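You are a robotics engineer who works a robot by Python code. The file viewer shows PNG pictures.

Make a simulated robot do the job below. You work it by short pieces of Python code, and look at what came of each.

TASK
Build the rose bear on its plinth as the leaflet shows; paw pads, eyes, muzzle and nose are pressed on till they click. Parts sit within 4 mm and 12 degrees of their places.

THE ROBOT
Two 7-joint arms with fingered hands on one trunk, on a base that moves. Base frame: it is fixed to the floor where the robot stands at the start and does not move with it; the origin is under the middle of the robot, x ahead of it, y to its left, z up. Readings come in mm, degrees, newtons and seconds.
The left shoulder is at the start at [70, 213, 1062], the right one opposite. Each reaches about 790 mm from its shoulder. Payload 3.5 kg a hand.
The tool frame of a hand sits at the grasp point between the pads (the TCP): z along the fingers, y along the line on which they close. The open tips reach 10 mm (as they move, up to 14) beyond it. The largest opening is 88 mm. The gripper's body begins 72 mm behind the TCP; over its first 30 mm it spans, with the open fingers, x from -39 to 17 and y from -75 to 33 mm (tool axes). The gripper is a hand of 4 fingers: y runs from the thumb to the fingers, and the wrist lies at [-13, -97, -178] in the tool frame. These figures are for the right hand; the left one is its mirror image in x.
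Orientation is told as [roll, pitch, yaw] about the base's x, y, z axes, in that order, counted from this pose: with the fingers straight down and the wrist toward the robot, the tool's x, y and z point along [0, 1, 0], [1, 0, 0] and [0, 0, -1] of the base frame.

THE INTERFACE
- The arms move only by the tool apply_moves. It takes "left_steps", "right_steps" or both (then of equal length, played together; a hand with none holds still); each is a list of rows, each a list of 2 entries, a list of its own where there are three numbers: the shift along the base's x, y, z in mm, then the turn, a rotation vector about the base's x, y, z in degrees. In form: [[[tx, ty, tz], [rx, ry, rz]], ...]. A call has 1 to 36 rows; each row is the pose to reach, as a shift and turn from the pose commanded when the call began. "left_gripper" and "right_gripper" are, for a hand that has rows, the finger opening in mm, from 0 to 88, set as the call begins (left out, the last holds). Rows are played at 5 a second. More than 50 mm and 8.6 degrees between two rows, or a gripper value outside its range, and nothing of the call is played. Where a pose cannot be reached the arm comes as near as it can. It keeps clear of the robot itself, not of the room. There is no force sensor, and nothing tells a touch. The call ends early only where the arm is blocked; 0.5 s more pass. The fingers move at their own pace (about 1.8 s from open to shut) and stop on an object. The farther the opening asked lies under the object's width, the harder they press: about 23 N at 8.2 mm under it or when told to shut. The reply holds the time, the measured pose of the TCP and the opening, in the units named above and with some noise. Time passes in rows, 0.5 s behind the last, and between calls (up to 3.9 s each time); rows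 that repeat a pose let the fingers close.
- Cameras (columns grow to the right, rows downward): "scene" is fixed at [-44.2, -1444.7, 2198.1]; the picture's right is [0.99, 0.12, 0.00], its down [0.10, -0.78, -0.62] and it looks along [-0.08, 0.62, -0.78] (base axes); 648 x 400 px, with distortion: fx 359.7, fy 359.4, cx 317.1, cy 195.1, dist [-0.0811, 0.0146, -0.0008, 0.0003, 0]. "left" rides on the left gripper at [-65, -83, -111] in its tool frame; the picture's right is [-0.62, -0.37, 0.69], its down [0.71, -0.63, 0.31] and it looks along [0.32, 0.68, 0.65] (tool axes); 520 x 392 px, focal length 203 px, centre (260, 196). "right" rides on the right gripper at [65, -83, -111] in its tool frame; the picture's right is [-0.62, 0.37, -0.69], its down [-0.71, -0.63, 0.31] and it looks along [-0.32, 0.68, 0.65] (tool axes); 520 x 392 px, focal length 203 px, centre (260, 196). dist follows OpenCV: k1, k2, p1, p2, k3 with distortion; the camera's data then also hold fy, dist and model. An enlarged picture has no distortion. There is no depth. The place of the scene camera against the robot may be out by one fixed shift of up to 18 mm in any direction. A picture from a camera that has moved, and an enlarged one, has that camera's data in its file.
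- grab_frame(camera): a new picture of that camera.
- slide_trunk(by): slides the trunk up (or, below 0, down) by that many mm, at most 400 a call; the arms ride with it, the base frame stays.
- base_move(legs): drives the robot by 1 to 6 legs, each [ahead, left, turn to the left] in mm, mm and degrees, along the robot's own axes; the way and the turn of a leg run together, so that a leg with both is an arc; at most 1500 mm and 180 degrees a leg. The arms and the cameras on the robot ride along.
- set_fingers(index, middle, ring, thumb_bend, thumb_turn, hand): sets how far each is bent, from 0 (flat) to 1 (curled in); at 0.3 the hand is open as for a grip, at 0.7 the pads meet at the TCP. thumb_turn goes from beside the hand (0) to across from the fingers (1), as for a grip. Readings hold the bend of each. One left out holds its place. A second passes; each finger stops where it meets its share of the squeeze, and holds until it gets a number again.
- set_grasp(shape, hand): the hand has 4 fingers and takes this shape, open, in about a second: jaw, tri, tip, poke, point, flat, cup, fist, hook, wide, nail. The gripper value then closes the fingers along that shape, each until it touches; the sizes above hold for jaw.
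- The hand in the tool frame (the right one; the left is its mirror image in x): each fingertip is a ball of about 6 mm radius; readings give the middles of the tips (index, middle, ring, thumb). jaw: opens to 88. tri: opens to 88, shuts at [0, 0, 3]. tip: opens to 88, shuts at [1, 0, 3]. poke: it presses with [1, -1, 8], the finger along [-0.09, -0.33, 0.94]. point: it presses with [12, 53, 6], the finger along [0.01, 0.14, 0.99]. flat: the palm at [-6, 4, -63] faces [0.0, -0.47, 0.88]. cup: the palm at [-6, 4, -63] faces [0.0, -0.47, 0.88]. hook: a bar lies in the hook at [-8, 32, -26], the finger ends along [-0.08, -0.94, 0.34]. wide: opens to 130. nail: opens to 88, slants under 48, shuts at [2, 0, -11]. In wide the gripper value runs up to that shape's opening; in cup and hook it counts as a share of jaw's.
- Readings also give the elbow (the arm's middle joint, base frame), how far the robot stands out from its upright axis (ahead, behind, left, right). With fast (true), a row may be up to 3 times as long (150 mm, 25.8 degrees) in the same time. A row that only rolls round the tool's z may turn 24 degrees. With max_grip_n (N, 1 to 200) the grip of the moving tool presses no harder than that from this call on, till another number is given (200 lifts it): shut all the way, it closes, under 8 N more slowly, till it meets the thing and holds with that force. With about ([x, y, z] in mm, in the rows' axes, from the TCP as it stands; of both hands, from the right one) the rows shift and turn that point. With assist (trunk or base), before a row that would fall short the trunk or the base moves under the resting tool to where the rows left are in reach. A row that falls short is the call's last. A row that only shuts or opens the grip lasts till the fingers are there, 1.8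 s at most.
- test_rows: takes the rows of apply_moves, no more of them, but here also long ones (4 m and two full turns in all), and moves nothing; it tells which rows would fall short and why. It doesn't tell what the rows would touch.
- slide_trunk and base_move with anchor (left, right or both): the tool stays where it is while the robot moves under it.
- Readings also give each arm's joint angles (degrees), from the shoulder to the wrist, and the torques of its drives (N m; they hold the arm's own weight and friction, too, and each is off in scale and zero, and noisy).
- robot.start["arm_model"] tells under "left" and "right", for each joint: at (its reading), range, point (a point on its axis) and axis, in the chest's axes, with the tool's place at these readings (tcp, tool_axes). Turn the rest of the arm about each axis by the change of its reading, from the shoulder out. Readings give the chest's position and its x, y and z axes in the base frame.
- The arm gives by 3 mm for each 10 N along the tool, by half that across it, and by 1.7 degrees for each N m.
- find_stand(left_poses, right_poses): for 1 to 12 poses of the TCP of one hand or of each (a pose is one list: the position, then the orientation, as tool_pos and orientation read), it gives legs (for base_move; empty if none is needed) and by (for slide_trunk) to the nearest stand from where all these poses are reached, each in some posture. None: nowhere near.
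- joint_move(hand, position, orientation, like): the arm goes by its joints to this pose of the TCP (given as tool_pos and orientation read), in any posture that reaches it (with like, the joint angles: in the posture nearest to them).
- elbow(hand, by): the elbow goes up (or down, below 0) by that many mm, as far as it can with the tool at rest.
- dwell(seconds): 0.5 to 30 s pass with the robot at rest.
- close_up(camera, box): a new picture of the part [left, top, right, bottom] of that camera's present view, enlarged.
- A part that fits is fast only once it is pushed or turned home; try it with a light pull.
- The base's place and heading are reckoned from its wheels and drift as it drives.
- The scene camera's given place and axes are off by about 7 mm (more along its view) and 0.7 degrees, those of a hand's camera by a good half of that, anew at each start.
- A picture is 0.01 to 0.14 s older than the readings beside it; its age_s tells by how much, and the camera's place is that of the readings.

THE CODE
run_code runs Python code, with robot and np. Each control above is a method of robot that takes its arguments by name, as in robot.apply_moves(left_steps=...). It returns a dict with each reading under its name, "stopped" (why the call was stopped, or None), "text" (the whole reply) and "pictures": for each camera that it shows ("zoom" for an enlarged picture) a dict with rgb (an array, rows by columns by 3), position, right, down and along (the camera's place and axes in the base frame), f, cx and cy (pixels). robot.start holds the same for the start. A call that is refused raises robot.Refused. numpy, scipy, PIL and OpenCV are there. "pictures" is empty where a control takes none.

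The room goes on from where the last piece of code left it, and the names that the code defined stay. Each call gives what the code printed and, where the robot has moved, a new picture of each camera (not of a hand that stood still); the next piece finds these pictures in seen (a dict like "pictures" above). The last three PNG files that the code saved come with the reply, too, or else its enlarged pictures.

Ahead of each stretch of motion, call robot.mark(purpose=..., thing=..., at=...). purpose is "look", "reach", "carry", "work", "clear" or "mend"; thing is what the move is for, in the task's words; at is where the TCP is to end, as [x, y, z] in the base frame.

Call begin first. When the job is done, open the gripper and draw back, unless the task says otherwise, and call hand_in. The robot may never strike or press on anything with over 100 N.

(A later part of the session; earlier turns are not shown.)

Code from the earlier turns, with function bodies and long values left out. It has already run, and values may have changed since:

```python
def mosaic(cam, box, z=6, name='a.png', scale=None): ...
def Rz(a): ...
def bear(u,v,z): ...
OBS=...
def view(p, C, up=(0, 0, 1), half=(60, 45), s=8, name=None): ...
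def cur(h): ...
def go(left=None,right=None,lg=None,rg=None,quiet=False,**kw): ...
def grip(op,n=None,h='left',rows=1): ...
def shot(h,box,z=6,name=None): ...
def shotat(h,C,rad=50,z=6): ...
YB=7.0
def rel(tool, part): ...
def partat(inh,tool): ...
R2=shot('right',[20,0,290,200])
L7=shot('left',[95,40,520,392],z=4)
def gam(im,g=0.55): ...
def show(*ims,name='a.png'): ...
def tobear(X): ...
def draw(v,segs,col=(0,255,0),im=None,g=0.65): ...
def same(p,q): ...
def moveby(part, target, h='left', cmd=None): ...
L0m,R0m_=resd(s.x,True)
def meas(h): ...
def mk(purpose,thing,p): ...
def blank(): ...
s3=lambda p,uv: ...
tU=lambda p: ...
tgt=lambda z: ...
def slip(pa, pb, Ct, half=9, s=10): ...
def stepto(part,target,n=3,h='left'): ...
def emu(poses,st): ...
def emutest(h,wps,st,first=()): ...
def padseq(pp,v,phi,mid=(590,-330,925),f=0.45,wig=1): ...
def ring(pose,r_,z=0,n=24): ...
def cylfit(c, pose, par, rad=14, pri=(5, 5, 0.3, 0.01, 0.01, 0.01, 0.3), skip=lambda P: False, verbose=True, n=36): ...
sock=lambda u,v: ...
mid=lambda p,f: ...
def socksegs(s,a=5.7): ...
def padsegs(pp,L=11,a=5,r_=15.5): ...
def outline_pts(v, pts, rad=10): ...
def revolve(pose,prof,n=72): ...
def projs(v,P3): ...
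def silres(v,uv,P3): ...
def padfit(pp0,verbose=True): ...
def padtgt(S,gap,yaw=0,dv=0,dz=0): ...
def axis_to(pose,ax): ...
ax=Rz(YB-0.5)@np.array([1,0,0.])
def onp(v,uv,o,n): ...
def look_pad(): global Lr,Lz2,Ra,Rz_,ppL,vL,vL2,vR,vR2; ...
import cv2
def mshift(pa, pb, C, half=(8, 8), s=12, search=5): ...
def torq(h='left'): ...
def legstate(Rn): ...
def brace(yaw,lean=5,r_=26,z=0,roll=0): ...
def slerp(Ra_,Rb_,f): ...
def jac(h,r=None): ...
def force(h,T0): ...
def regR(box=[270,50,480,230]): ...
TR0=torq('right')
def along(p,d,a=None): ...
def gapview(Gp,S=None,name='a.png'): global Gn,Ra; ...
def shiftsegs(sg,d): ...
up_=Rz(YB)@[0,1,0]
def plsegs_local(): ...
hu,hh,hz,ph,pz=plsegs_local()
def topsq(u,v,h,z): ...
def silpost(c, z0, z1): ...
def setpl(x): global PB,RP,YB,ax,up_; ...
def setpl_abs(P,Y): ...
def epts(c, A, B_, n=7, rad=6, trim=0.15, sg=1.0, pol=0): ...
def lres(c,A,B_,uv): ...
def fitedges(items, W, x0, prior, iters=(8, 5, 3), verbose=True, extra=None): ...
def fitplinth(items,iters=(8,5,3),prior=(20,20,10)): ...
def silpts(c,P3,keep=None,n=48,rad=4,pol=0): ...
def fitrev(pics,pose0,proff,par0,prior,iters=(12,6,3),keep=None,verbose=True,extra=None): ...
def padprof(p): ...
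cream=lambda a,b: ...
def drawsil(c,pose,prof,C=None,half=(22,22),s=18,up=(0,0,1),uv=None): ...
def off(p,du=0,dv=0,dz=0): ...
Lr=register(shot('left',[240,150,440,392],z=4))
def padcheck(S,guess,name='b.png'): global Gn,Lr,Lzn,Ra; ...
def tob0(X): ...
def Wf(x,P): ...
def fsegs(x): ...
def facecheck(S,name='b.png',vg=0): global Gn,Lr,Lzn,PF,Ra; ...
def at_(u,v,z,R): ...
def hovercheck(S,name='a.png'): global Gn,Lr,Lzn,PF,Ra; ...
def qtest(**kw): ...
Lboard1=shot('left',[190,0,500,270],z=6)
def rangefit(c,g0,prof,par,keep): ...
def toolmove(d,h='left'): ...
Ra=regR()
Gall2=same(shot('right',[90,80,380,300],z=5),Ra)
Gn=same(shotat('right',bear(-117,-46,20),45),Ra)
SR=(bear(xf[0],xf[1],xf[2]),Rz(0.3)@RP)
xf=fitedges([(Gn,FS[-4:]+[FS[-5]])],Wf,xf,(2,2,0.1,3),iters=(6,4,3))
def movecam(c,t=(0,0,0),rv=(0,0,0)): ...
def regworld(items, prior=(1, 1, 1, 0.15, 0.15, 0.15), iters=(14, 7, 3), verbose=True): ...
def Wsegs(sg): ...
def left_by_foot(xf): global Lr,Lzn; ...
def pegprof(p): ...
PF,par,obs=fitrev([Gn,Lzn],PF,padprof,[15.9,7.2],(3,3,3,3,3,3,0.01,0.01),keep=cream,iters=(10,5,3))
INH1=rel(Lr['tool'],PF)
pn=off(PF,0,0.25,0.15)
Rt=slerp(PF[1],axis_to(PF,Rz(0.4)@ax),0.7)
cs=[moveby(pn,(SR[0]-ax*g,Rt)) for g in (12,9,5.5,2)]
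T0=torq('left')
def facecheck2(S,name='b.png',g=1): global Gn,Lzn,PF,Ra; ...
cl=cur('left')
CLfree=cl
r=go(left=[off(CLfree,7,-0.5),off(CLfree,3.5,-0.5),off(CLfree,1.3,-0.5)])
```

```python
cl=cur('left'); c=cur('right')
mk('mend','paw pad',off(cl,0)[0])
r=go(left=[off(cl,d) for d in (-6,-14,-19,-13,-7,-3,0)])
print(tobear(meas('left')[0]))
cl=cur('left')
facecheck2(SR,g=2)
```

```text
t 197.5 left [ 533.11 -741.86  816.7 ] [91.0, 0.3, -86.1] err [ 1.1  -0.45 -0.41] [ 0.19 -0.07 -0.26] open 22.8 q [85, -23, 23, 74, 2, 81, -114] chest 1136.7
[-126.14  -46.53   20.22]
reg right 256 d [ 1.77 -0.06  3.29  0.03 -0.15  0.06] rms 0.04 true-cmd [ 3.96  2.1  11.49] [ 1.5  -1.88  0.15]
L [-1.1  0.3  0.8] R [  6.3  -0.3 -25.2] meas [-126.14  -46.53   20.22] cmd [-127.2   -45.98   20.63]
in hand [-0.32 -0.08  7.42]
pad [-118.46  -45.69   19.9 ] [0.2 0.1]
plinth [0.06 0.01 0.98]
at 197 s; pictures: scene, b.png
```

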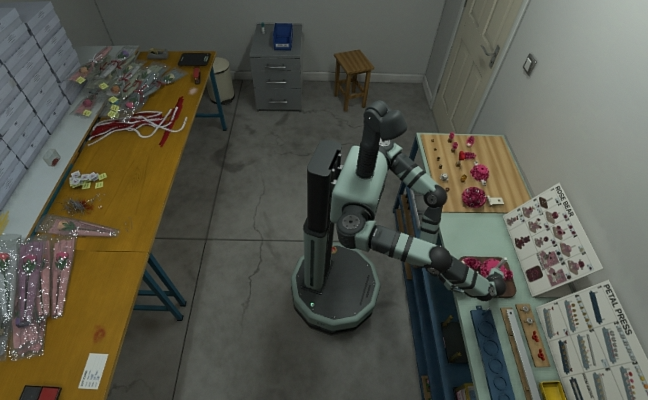

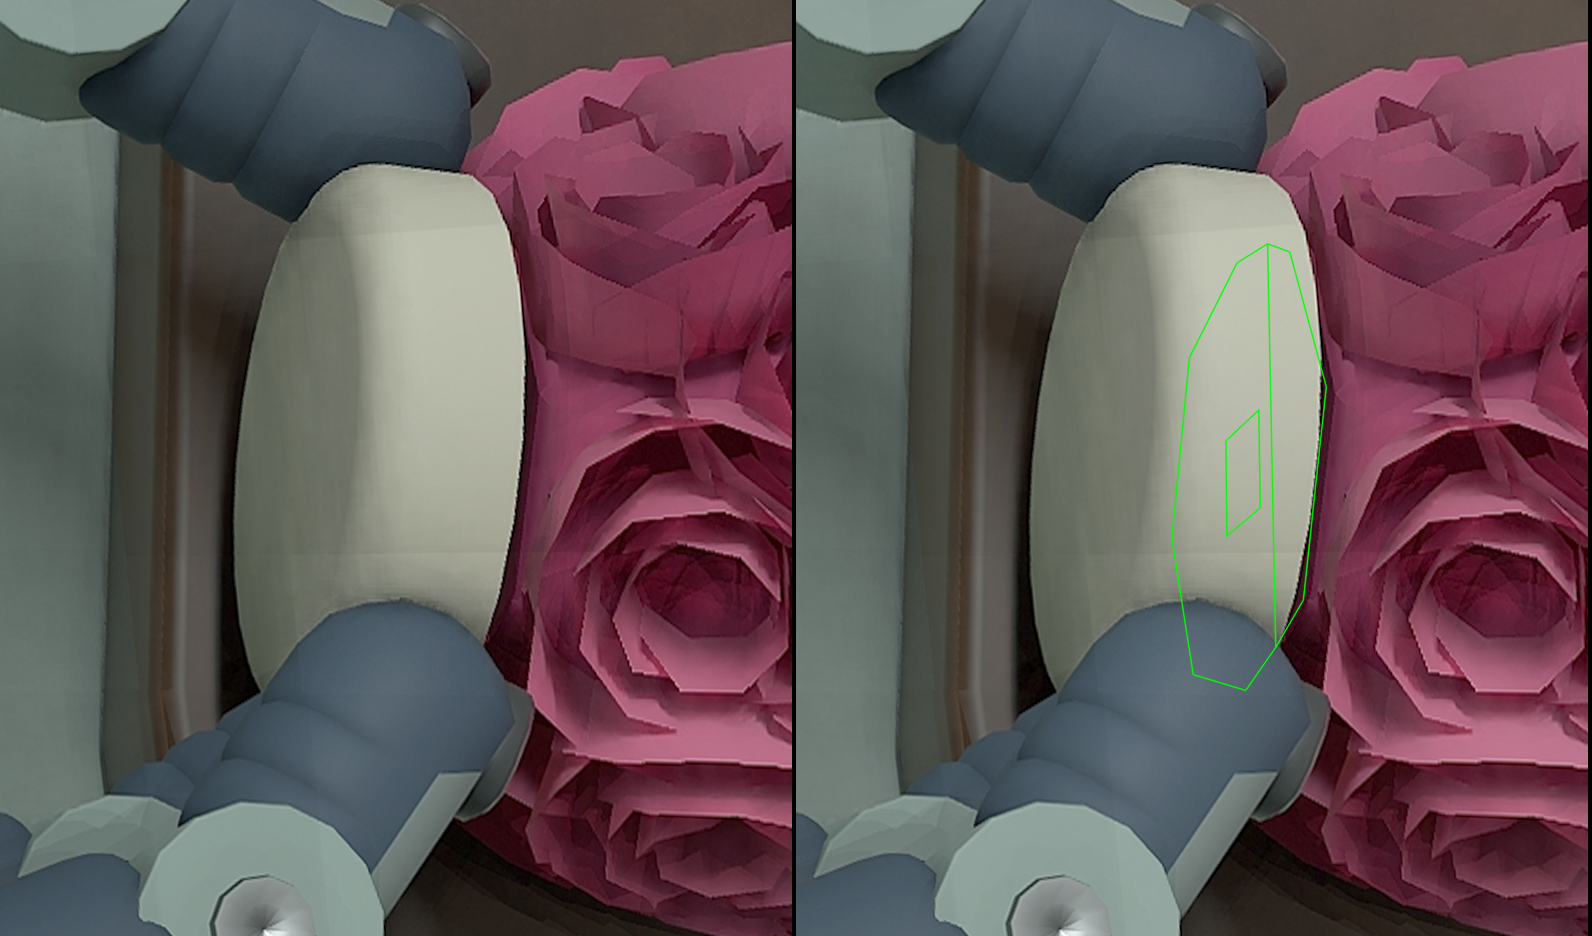

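```python
cl=cur('left'); c=cur('right')
mk('work','paw pad',off(cl,3)[0])
r=go(left=[cl,off(cl,-6),off(cl,-11.5)],lg=32)
cl=cur('left'); u0=tobear(cl[0])[0]; print(u0)
L_=[cl,cl,cl]+[off(cl,u-u0,0.6) for u in (-134,-130.5,-127,-124)]
r=go(left=L_,lg=0,max_grip_n=20)
facecheck2(SR,g=-1)
```

```text
t 199.1 left [ 520.22 -743.56  815.8 ] [91.0, 0.4, -86.2] err [-0.34 -1.07 -1.31] [ 0.29 -0.06 -0.36] open 33.7 q [84, -23, 24, 76, 3, 82, -115] chest 1136.7
-138.69658242070136
t 202.4 left [ 525.83 -743.92  816.6 ] [90.6, -0.1, -86.5] err [-9.31 -3.41 -0.51] [-0.24  0.3  -0.66] open 0.0 q [85, -23, 23, 75, 2, 81, -114] chest 1136.3
reg right 267 d [ 2.13  0.4   2.66  0.12 -0.03  0.05] rms 0.04 true-cmd [ 2.18  1.22 11.18] [ 1.37 -1.83  0.03]
L [15.2  2.3 -4.1] R [  7.   -0.  -24.5] meas [-133.59  -47.9    20.12] cmd [-124.    -45.38   20.63]
in hand [-0.33 -0.03  8.58]
pad [-116.3   -45.51   19.89] [ 0.1 -0.6]
plinth [0.4  0.29 0.96]
at 202 s; pictures: scene, left, b.png
```

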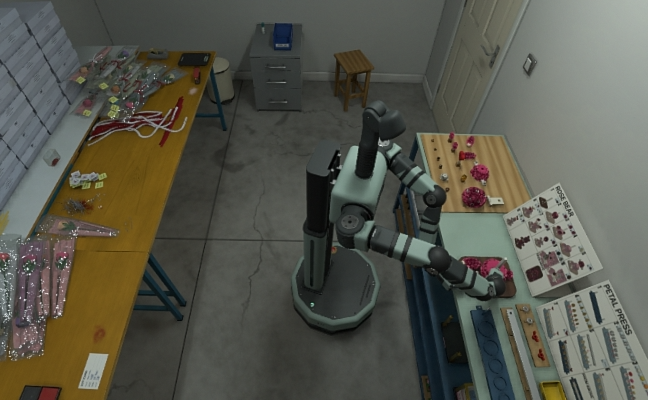

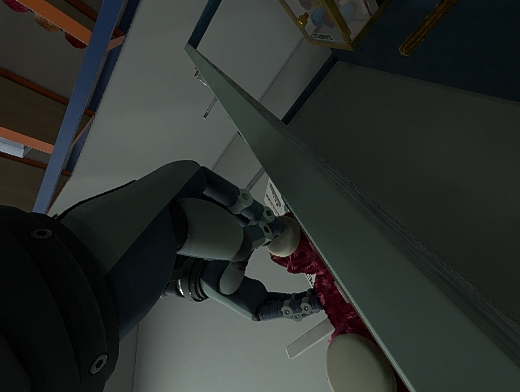

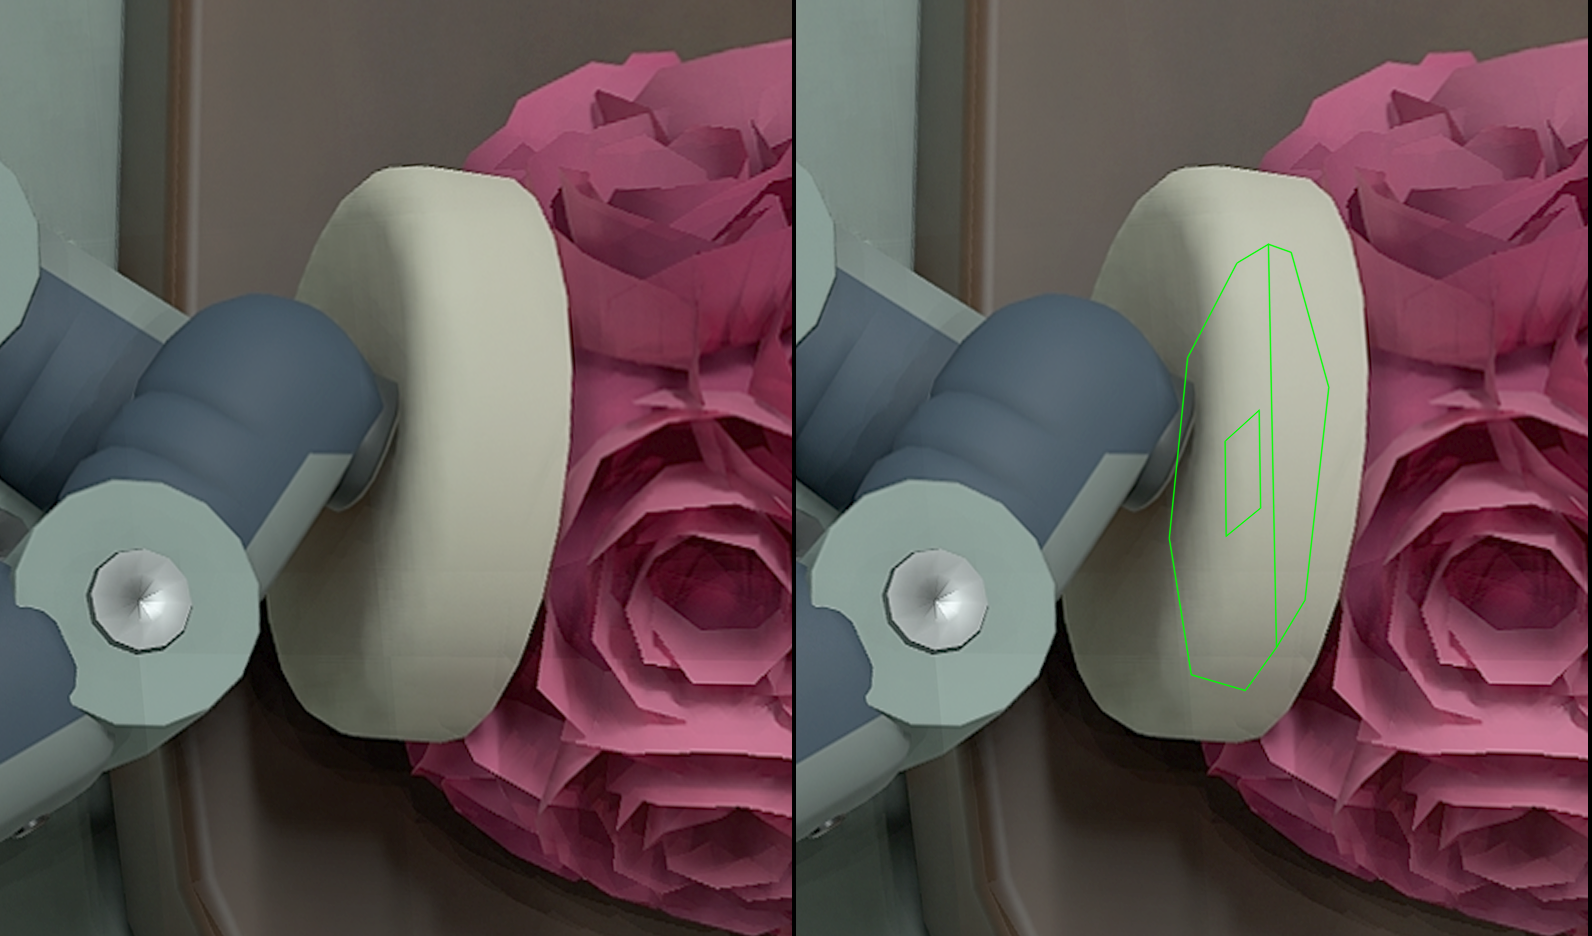

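```python
cl=cur('left'); Rl=cl[1]
mk('work','paw pad (light pull)',bear(-125.3,-45.8,20.6))
r=go(left=[off(cl,-6),off(cl,-12)])
cl=cur('left')
r=go(left=[cl]*3+[at_(-131,-45.8,20.6,Rl),at_(-125.3,-45.8,20.6,Rl)],lg=36.5)
grip(0,5,rows=3)
facecheck2(SR,'a.png',g=0); Gpre=Gn; m0=meas('left')
cl=cur('left')
r=go(left=[off(cl,-1.2),off(cl,-2.5)]); print(r['left_fingertips'],r['left_opening'])
facecheck2(SR,'b.png',g=0)
```

```text
t 203.5 left [ 524.39 -739.03  816.4 ] [90.9, 0.4, -86.0] err [ 1.2   2.62 -0.71] [ 0.28  0.04 -0.16] open 0.0 q [85, -23, 24, 76, 3, 82, -114] chest 1136.6
t 205.8 left [ 535.1  -740.74  815.7 ] [90.9, 0.3, -86.0] err [ 1.22  0.3  -1.38] [ 0.18  0.03 -0.16] open 36.1 q [85, -23, 23, 74, 3, 80, -113] chest 1136.6
t 207.5 open 26.7 tips [[-8.0, 19.6, 4.0], [7.2, 19.2, 3.4], [20.9, -4.5, -52.2], [0.6, -21.2, 2.0]]
reg right 268 d [ 1.17  0.82  3.05  0.1  -0.05  0.11] rms 0.05 true-cmd [ 3.63  1.94 11.49] [ 1.51 -1.86  0.19]
L [-0.   1.5  1.2] R [  8.4  -0.4 -27. ] meas [-124.47  -45.78   19.22] cmd [-125.3  -45.8   20.6]
in hand [-0.76 -0.09  6.66]
pad [-116.76  -45.32   19.9 ] [-0.3 -1. ]
plinth [0.19 0.11 0.97]
t 208.4 left [ 531.7  -740.87  817.7 ] [91.0, 0.4, -86.0] err [0.31 0.41 0.62] [ 0.29 -0.06 -0.16] open 26.2 q [85, -23, 24, 75, 3, 81, -113] chest 1136.6
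[[-7.1, 20.3, 3.7], [7.0, 18.4, 3.9], [20.5, -3.4, -52.5], [-1.0, -19.5, 3.2]] 26.2
reg right 265 d [ 1.32  0.82  2.86  0.1  -0.03  0.07] rms 0.04 true-cmd [ 4.07  1.94 10.93] [ 1.44 -1.78  0.13]
L [-3.   0.2  0.5] R [  7.2  -0.3 -25.2] meas [-127.45  -45.42   21.22] cmd [-127.8  -45.8   20.6]
in hand [-0.8   0.    7.93]
pad [-117.6   -45.41   19.9 ] [ 0.1 -1. ]
plinth [0.14 0.1  0.97]
at 208 s; pictures: scene, left, a.png, b.png
```

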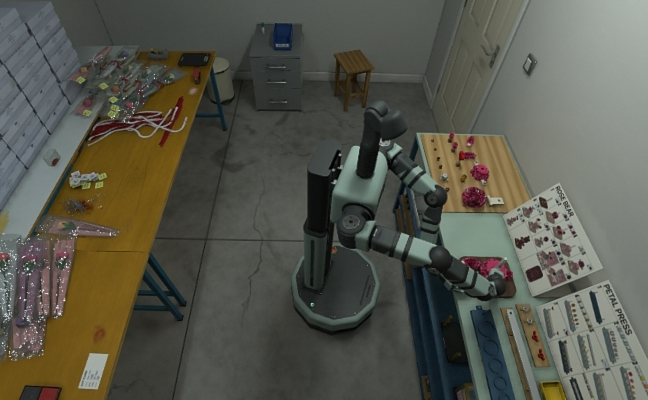

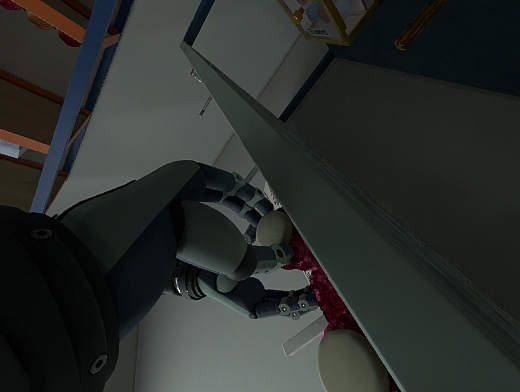

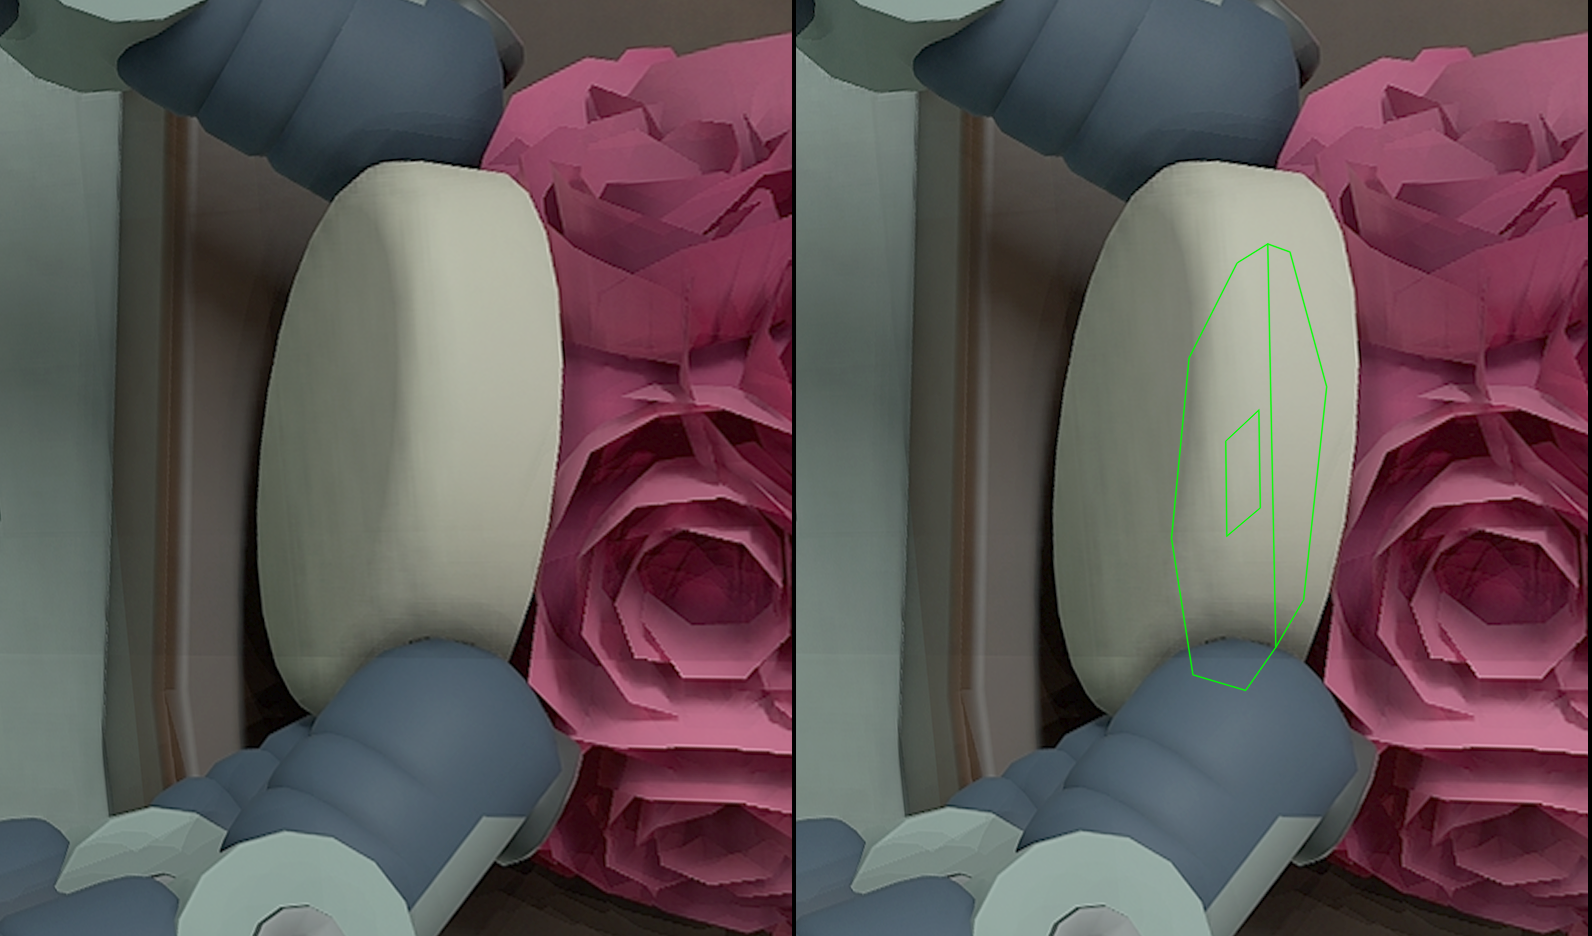

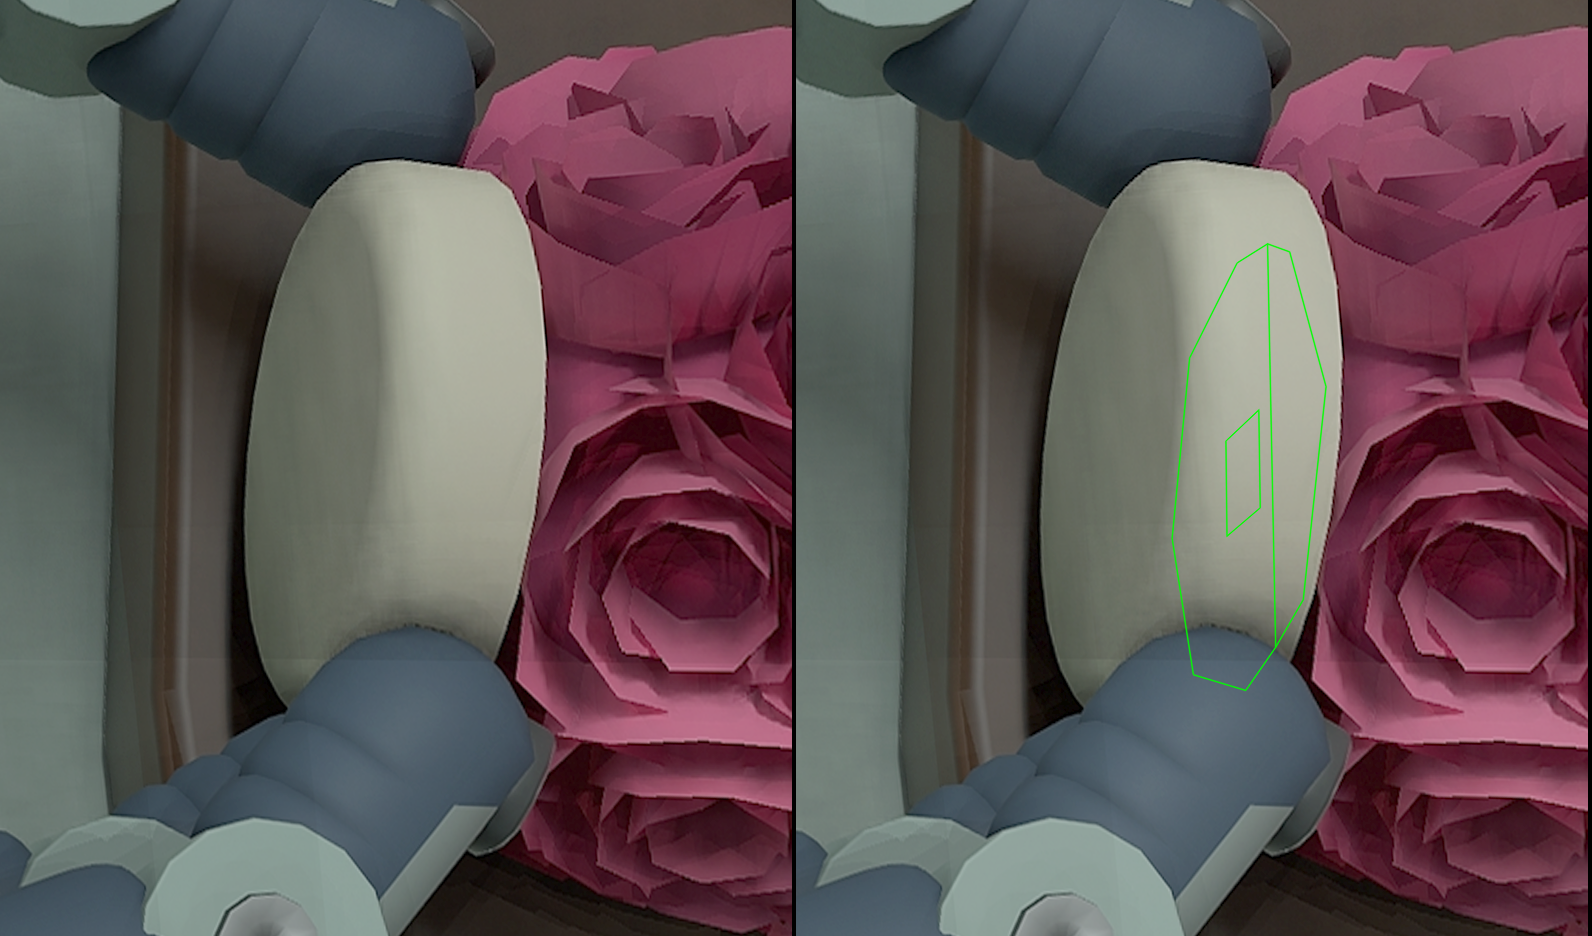

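```python
OBS['pad2']=('ell',PF[0]-ax*3.6,(4,16,16),YB)
for k in ['L0m','R0m_','SC2','S3c','S8c','L21w','L26w','L28w','Lboard1','Lboard2','Robs']:
    p=globals()[k]; print(k,np.round(p['position']),p['rgb'].shape,round(p['f']))
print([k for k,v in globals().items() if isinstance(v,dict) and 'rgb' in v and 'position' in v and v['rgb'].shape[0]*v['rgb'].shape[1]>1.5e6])
print(OBS['leaflet'])
S=mosaic('scene',[415,125,535,220],z=6,name=None)
show(np.asarray(gam(cv2.resize(S['rgb'],None,fx=2,fy=2,interpolation=cv2.INTER_CUBIC),0.7)),name='a.png')
show(np.asarray(gam(Lboard1['rgb'],0.7)),name='b.png')
show(np.asarray(gam(L0m['rgb'],0.7)),name='c.png')
```

```text
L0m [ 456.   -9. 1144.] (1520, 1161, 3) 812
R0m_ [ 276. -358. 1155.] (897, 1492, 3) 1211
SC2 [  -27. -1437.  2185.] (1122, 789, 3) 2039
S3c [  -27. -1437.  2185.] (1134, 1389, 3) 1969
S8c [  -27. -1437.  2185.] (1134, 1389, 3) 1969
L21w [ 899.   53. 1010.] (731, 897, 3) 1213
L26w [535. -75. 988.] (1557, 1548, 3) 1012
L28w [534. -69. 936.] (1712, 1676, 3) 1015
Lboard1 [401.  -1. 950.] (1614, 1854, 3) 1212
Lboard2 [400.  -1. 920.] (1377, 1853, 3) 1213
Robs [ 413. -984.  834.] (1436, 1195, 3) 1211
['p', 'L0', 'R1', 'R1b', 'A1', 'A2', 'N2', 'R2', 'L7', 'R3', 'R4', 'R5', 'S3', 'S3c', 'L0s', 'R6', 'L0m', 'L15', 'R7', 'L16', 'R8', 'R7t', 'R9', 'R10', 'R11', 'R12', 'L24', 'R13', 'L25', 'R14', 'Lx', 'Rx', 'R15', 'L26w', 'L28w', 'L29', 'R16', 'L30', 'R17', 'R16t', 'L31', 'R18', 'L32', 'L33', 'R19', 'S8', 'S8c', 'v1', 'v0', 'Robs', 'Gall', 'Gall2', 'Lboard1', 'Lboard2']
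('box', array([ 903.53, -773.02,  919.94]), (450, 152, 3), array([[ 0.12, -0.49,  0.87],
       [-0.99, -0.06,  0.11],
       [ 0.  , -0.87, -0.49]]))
at 208 s; pictures: a.png, b.png, c.png
```

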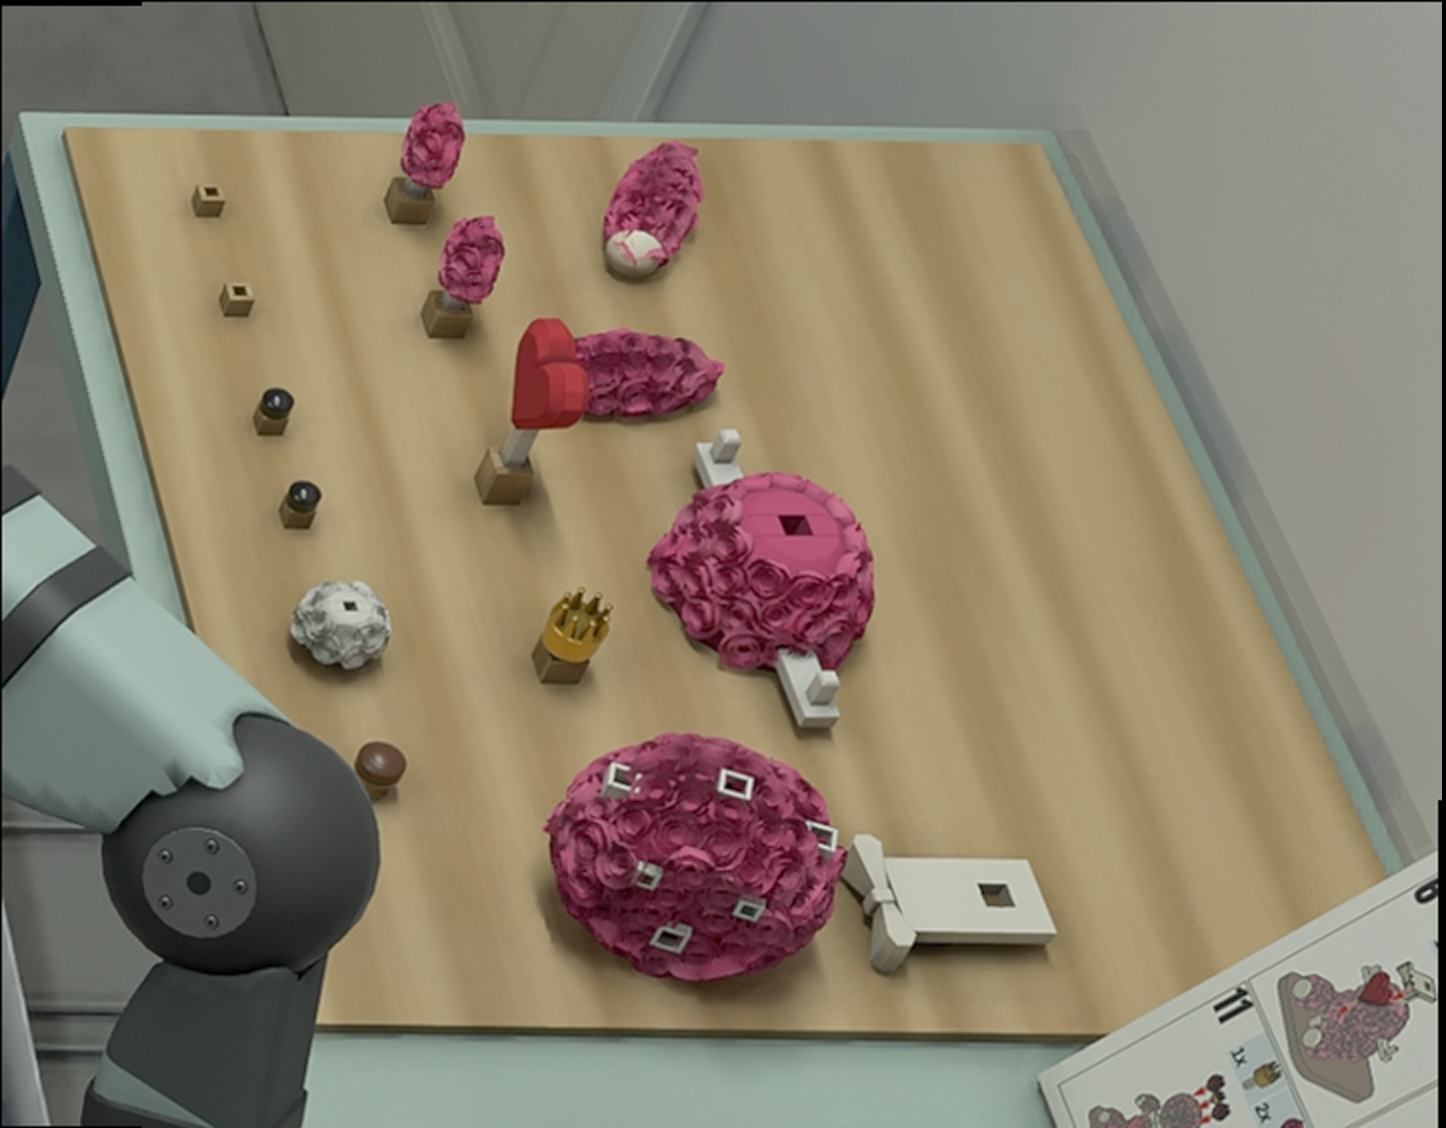

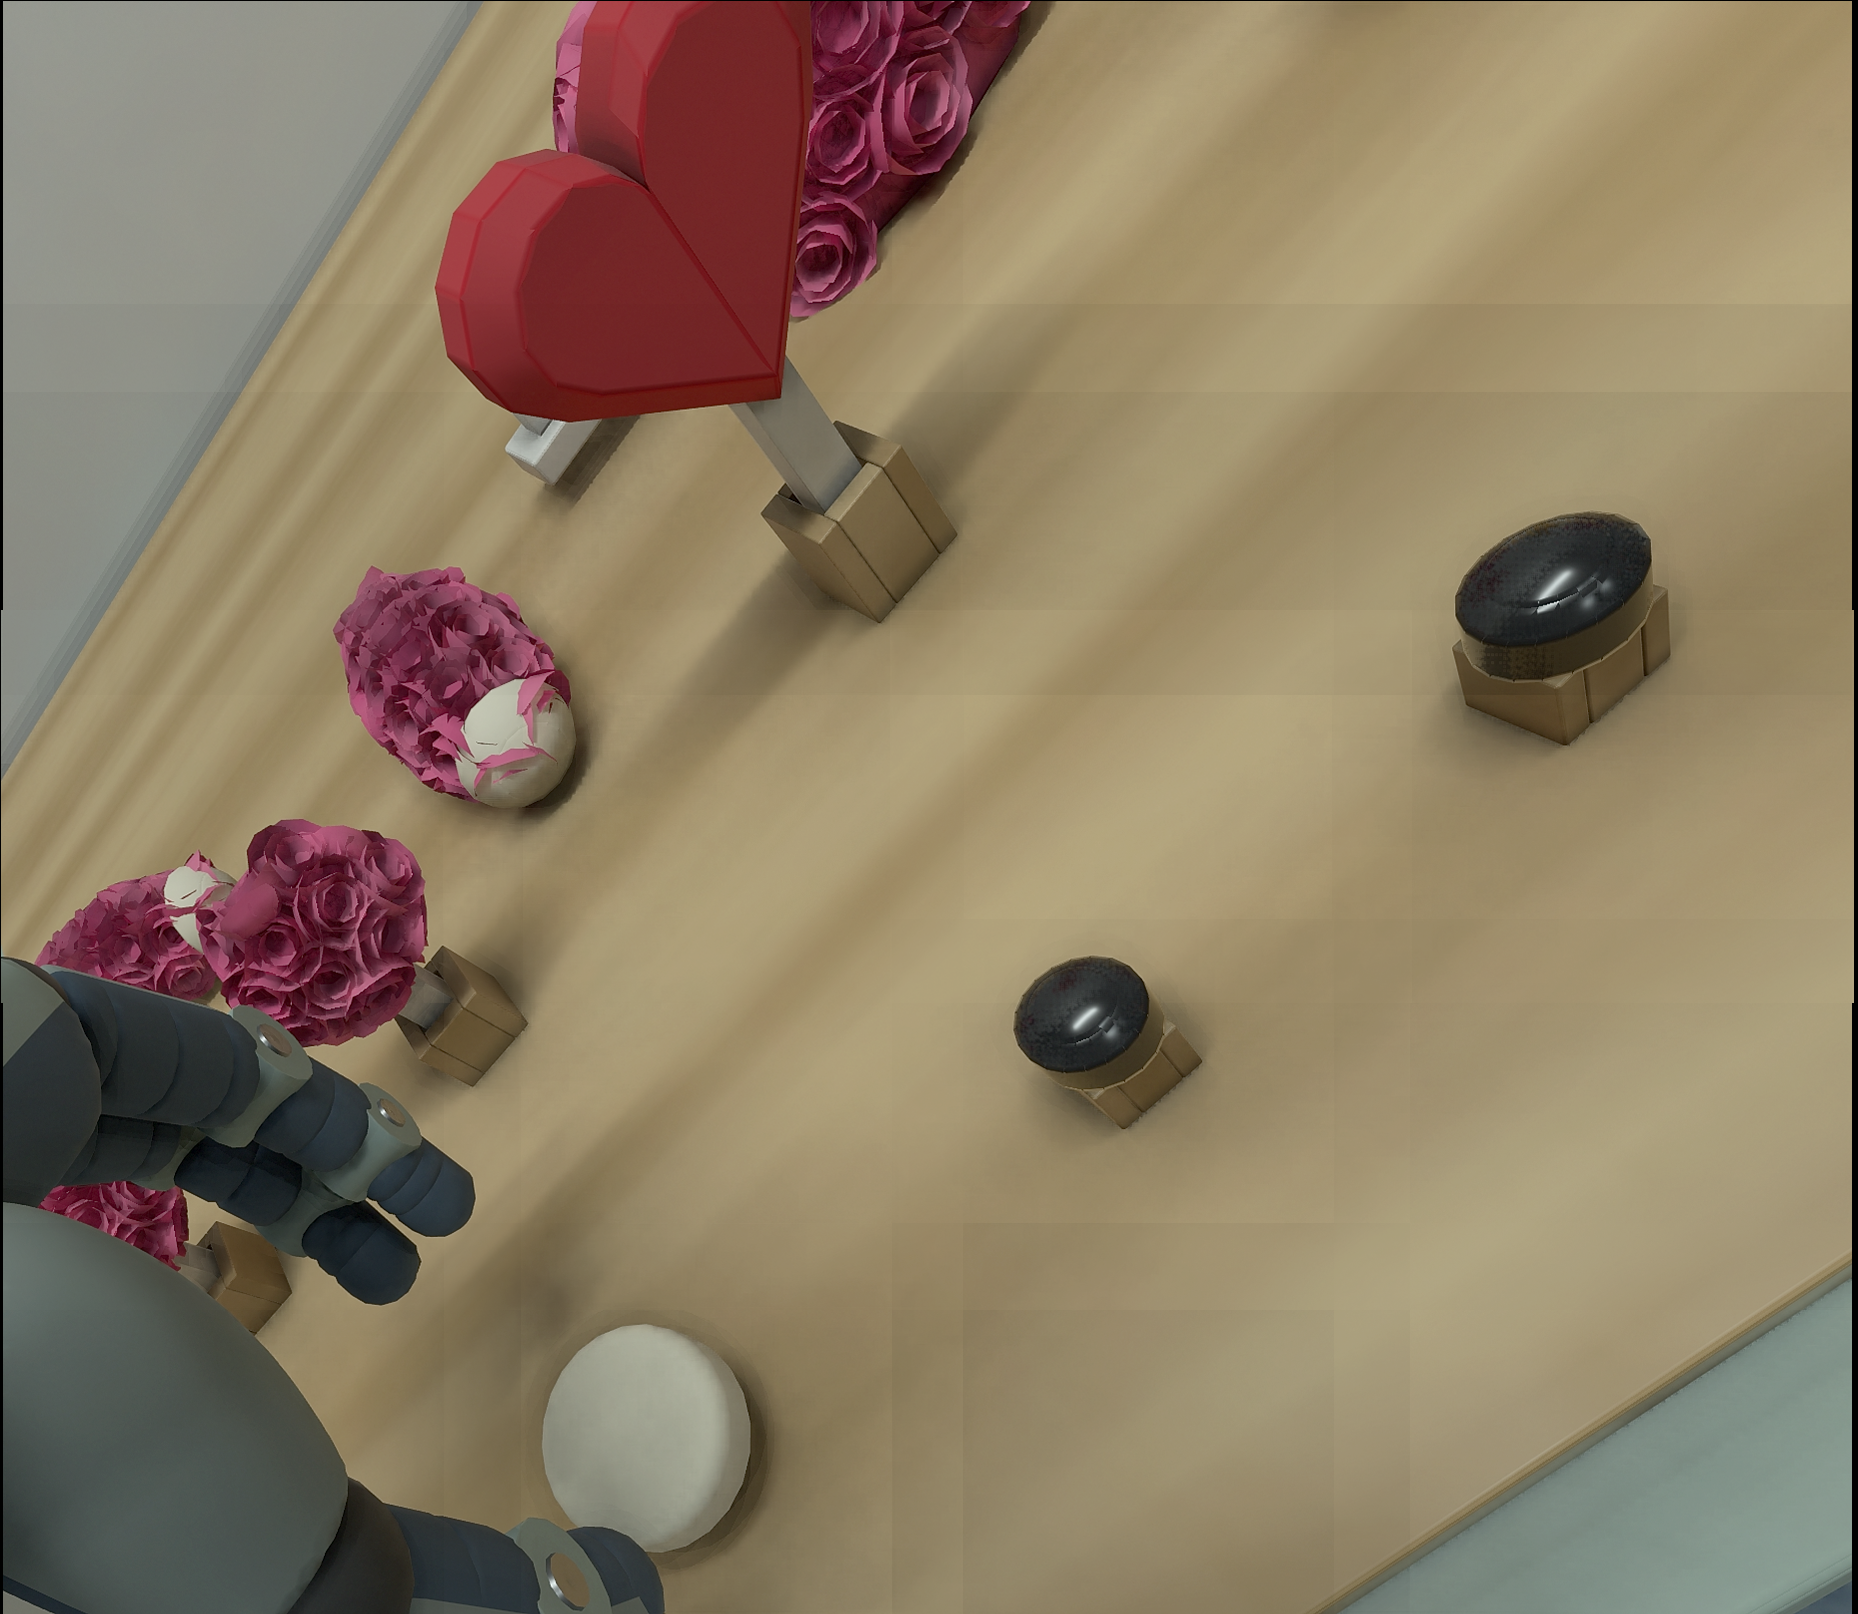

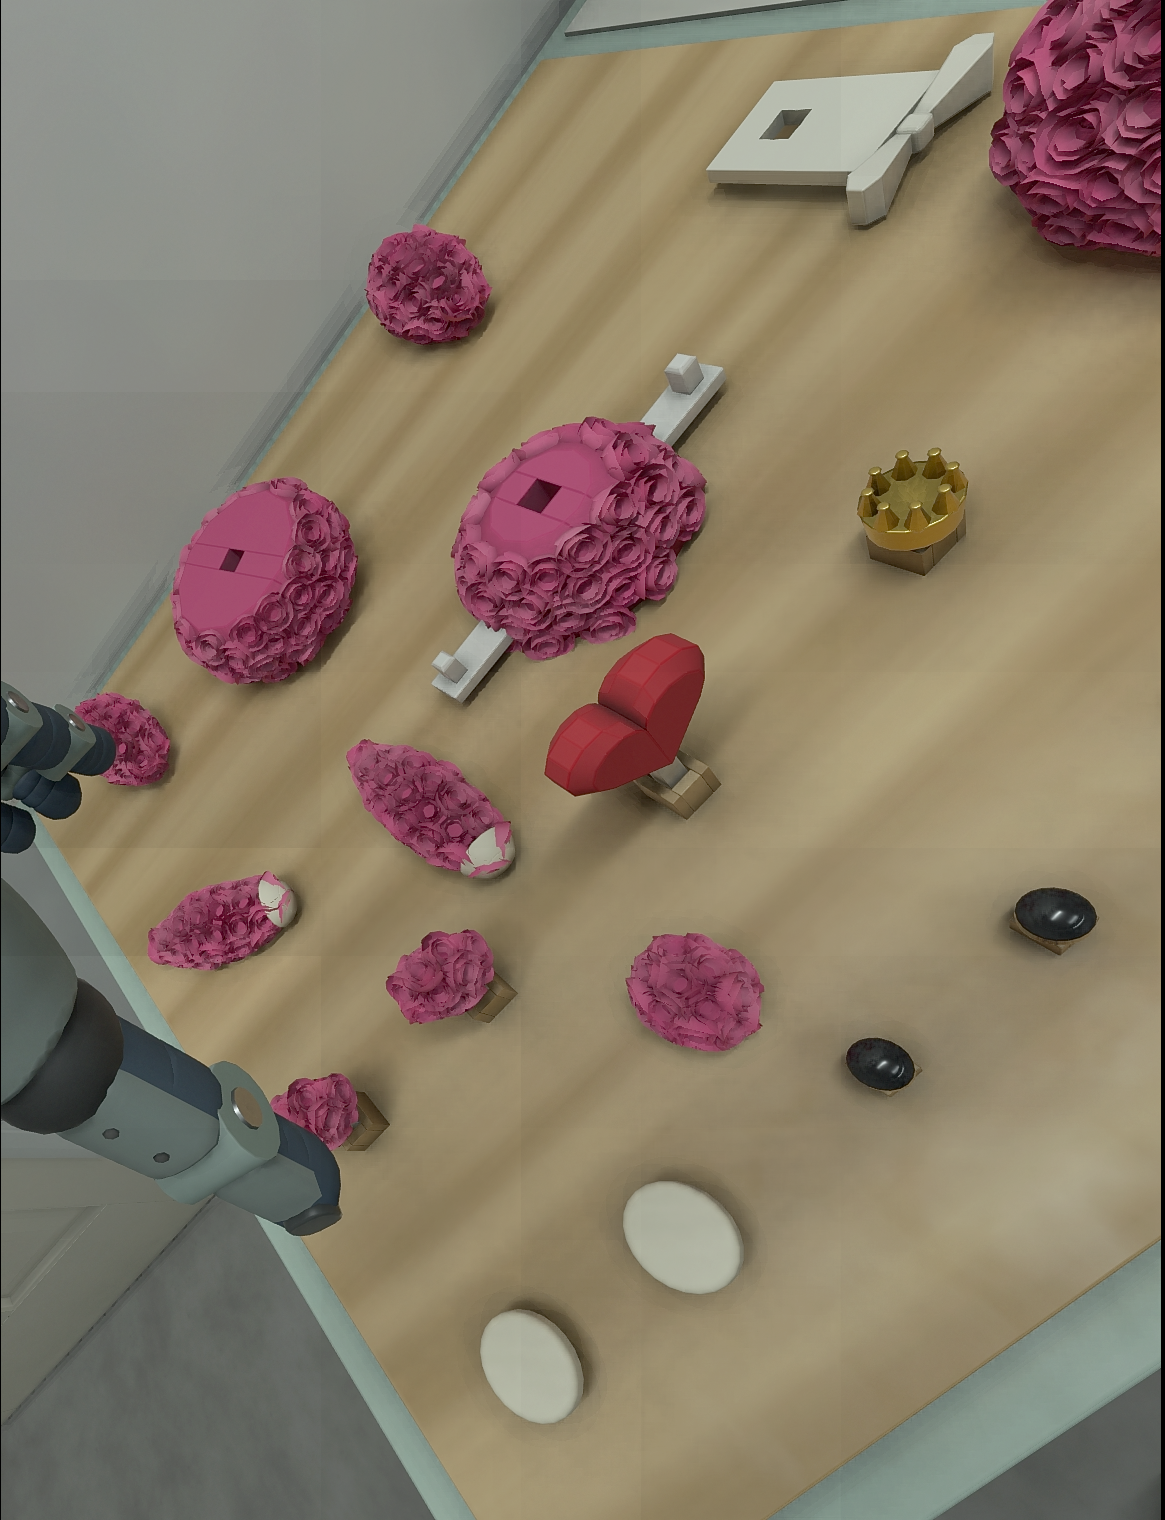

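```python
o=OBS['leaflet']; Cc=o[1]; Rl_=o[3]
def rect(p,C,ex,ey,w,h,s):
    xs=(np.arange(int(w*s))/s-w/2); ys=(np.arange(int(h*s))/s-h/2)
    X=C+xs[None,:,None]*ex+ys[:,None,None]*ey
    uv=projs(p,X.reshape(-1,3)).reshape(X.shape[0],X.shape[1],2).astype(np.float32)
    return cv2.remap(p['rgb'],uv[...,0],uv[...,1],cv2.INTER_CUBIC)
for k in ['R2','L7','R3','R16','L30']:
    p=globals()[k]; print(k,np.round(tobear(p['position'])),p['rgb'].shape)
Cl=Cc-Rl_[:,0]*225
show(np.asarray(gam(rect(R2,Cl,Rl_[:,0],Rl_[:,1],450,310,4.2),0.8)),name='a.png')
show(np.asarray(gam(rect(L7,Cl,Rl_[:,0],Rl_[:,1],450,310,4.2),0.8)),name='b.png')
```

```text
R2 [-339. -140.   62.] (1197, 1614, 3)
L7 [-91. -16. 346.] (1408, 1700, 3)
R3 [-340. -139.   59.] (1197, 1614, 3)
R16 [ -92. -263.   81.] (1554, 1496, 3)
L30 [  5.  76. 297.] (1173, 1377, 3)
at 208 s; pictures: a.png, b.png
```

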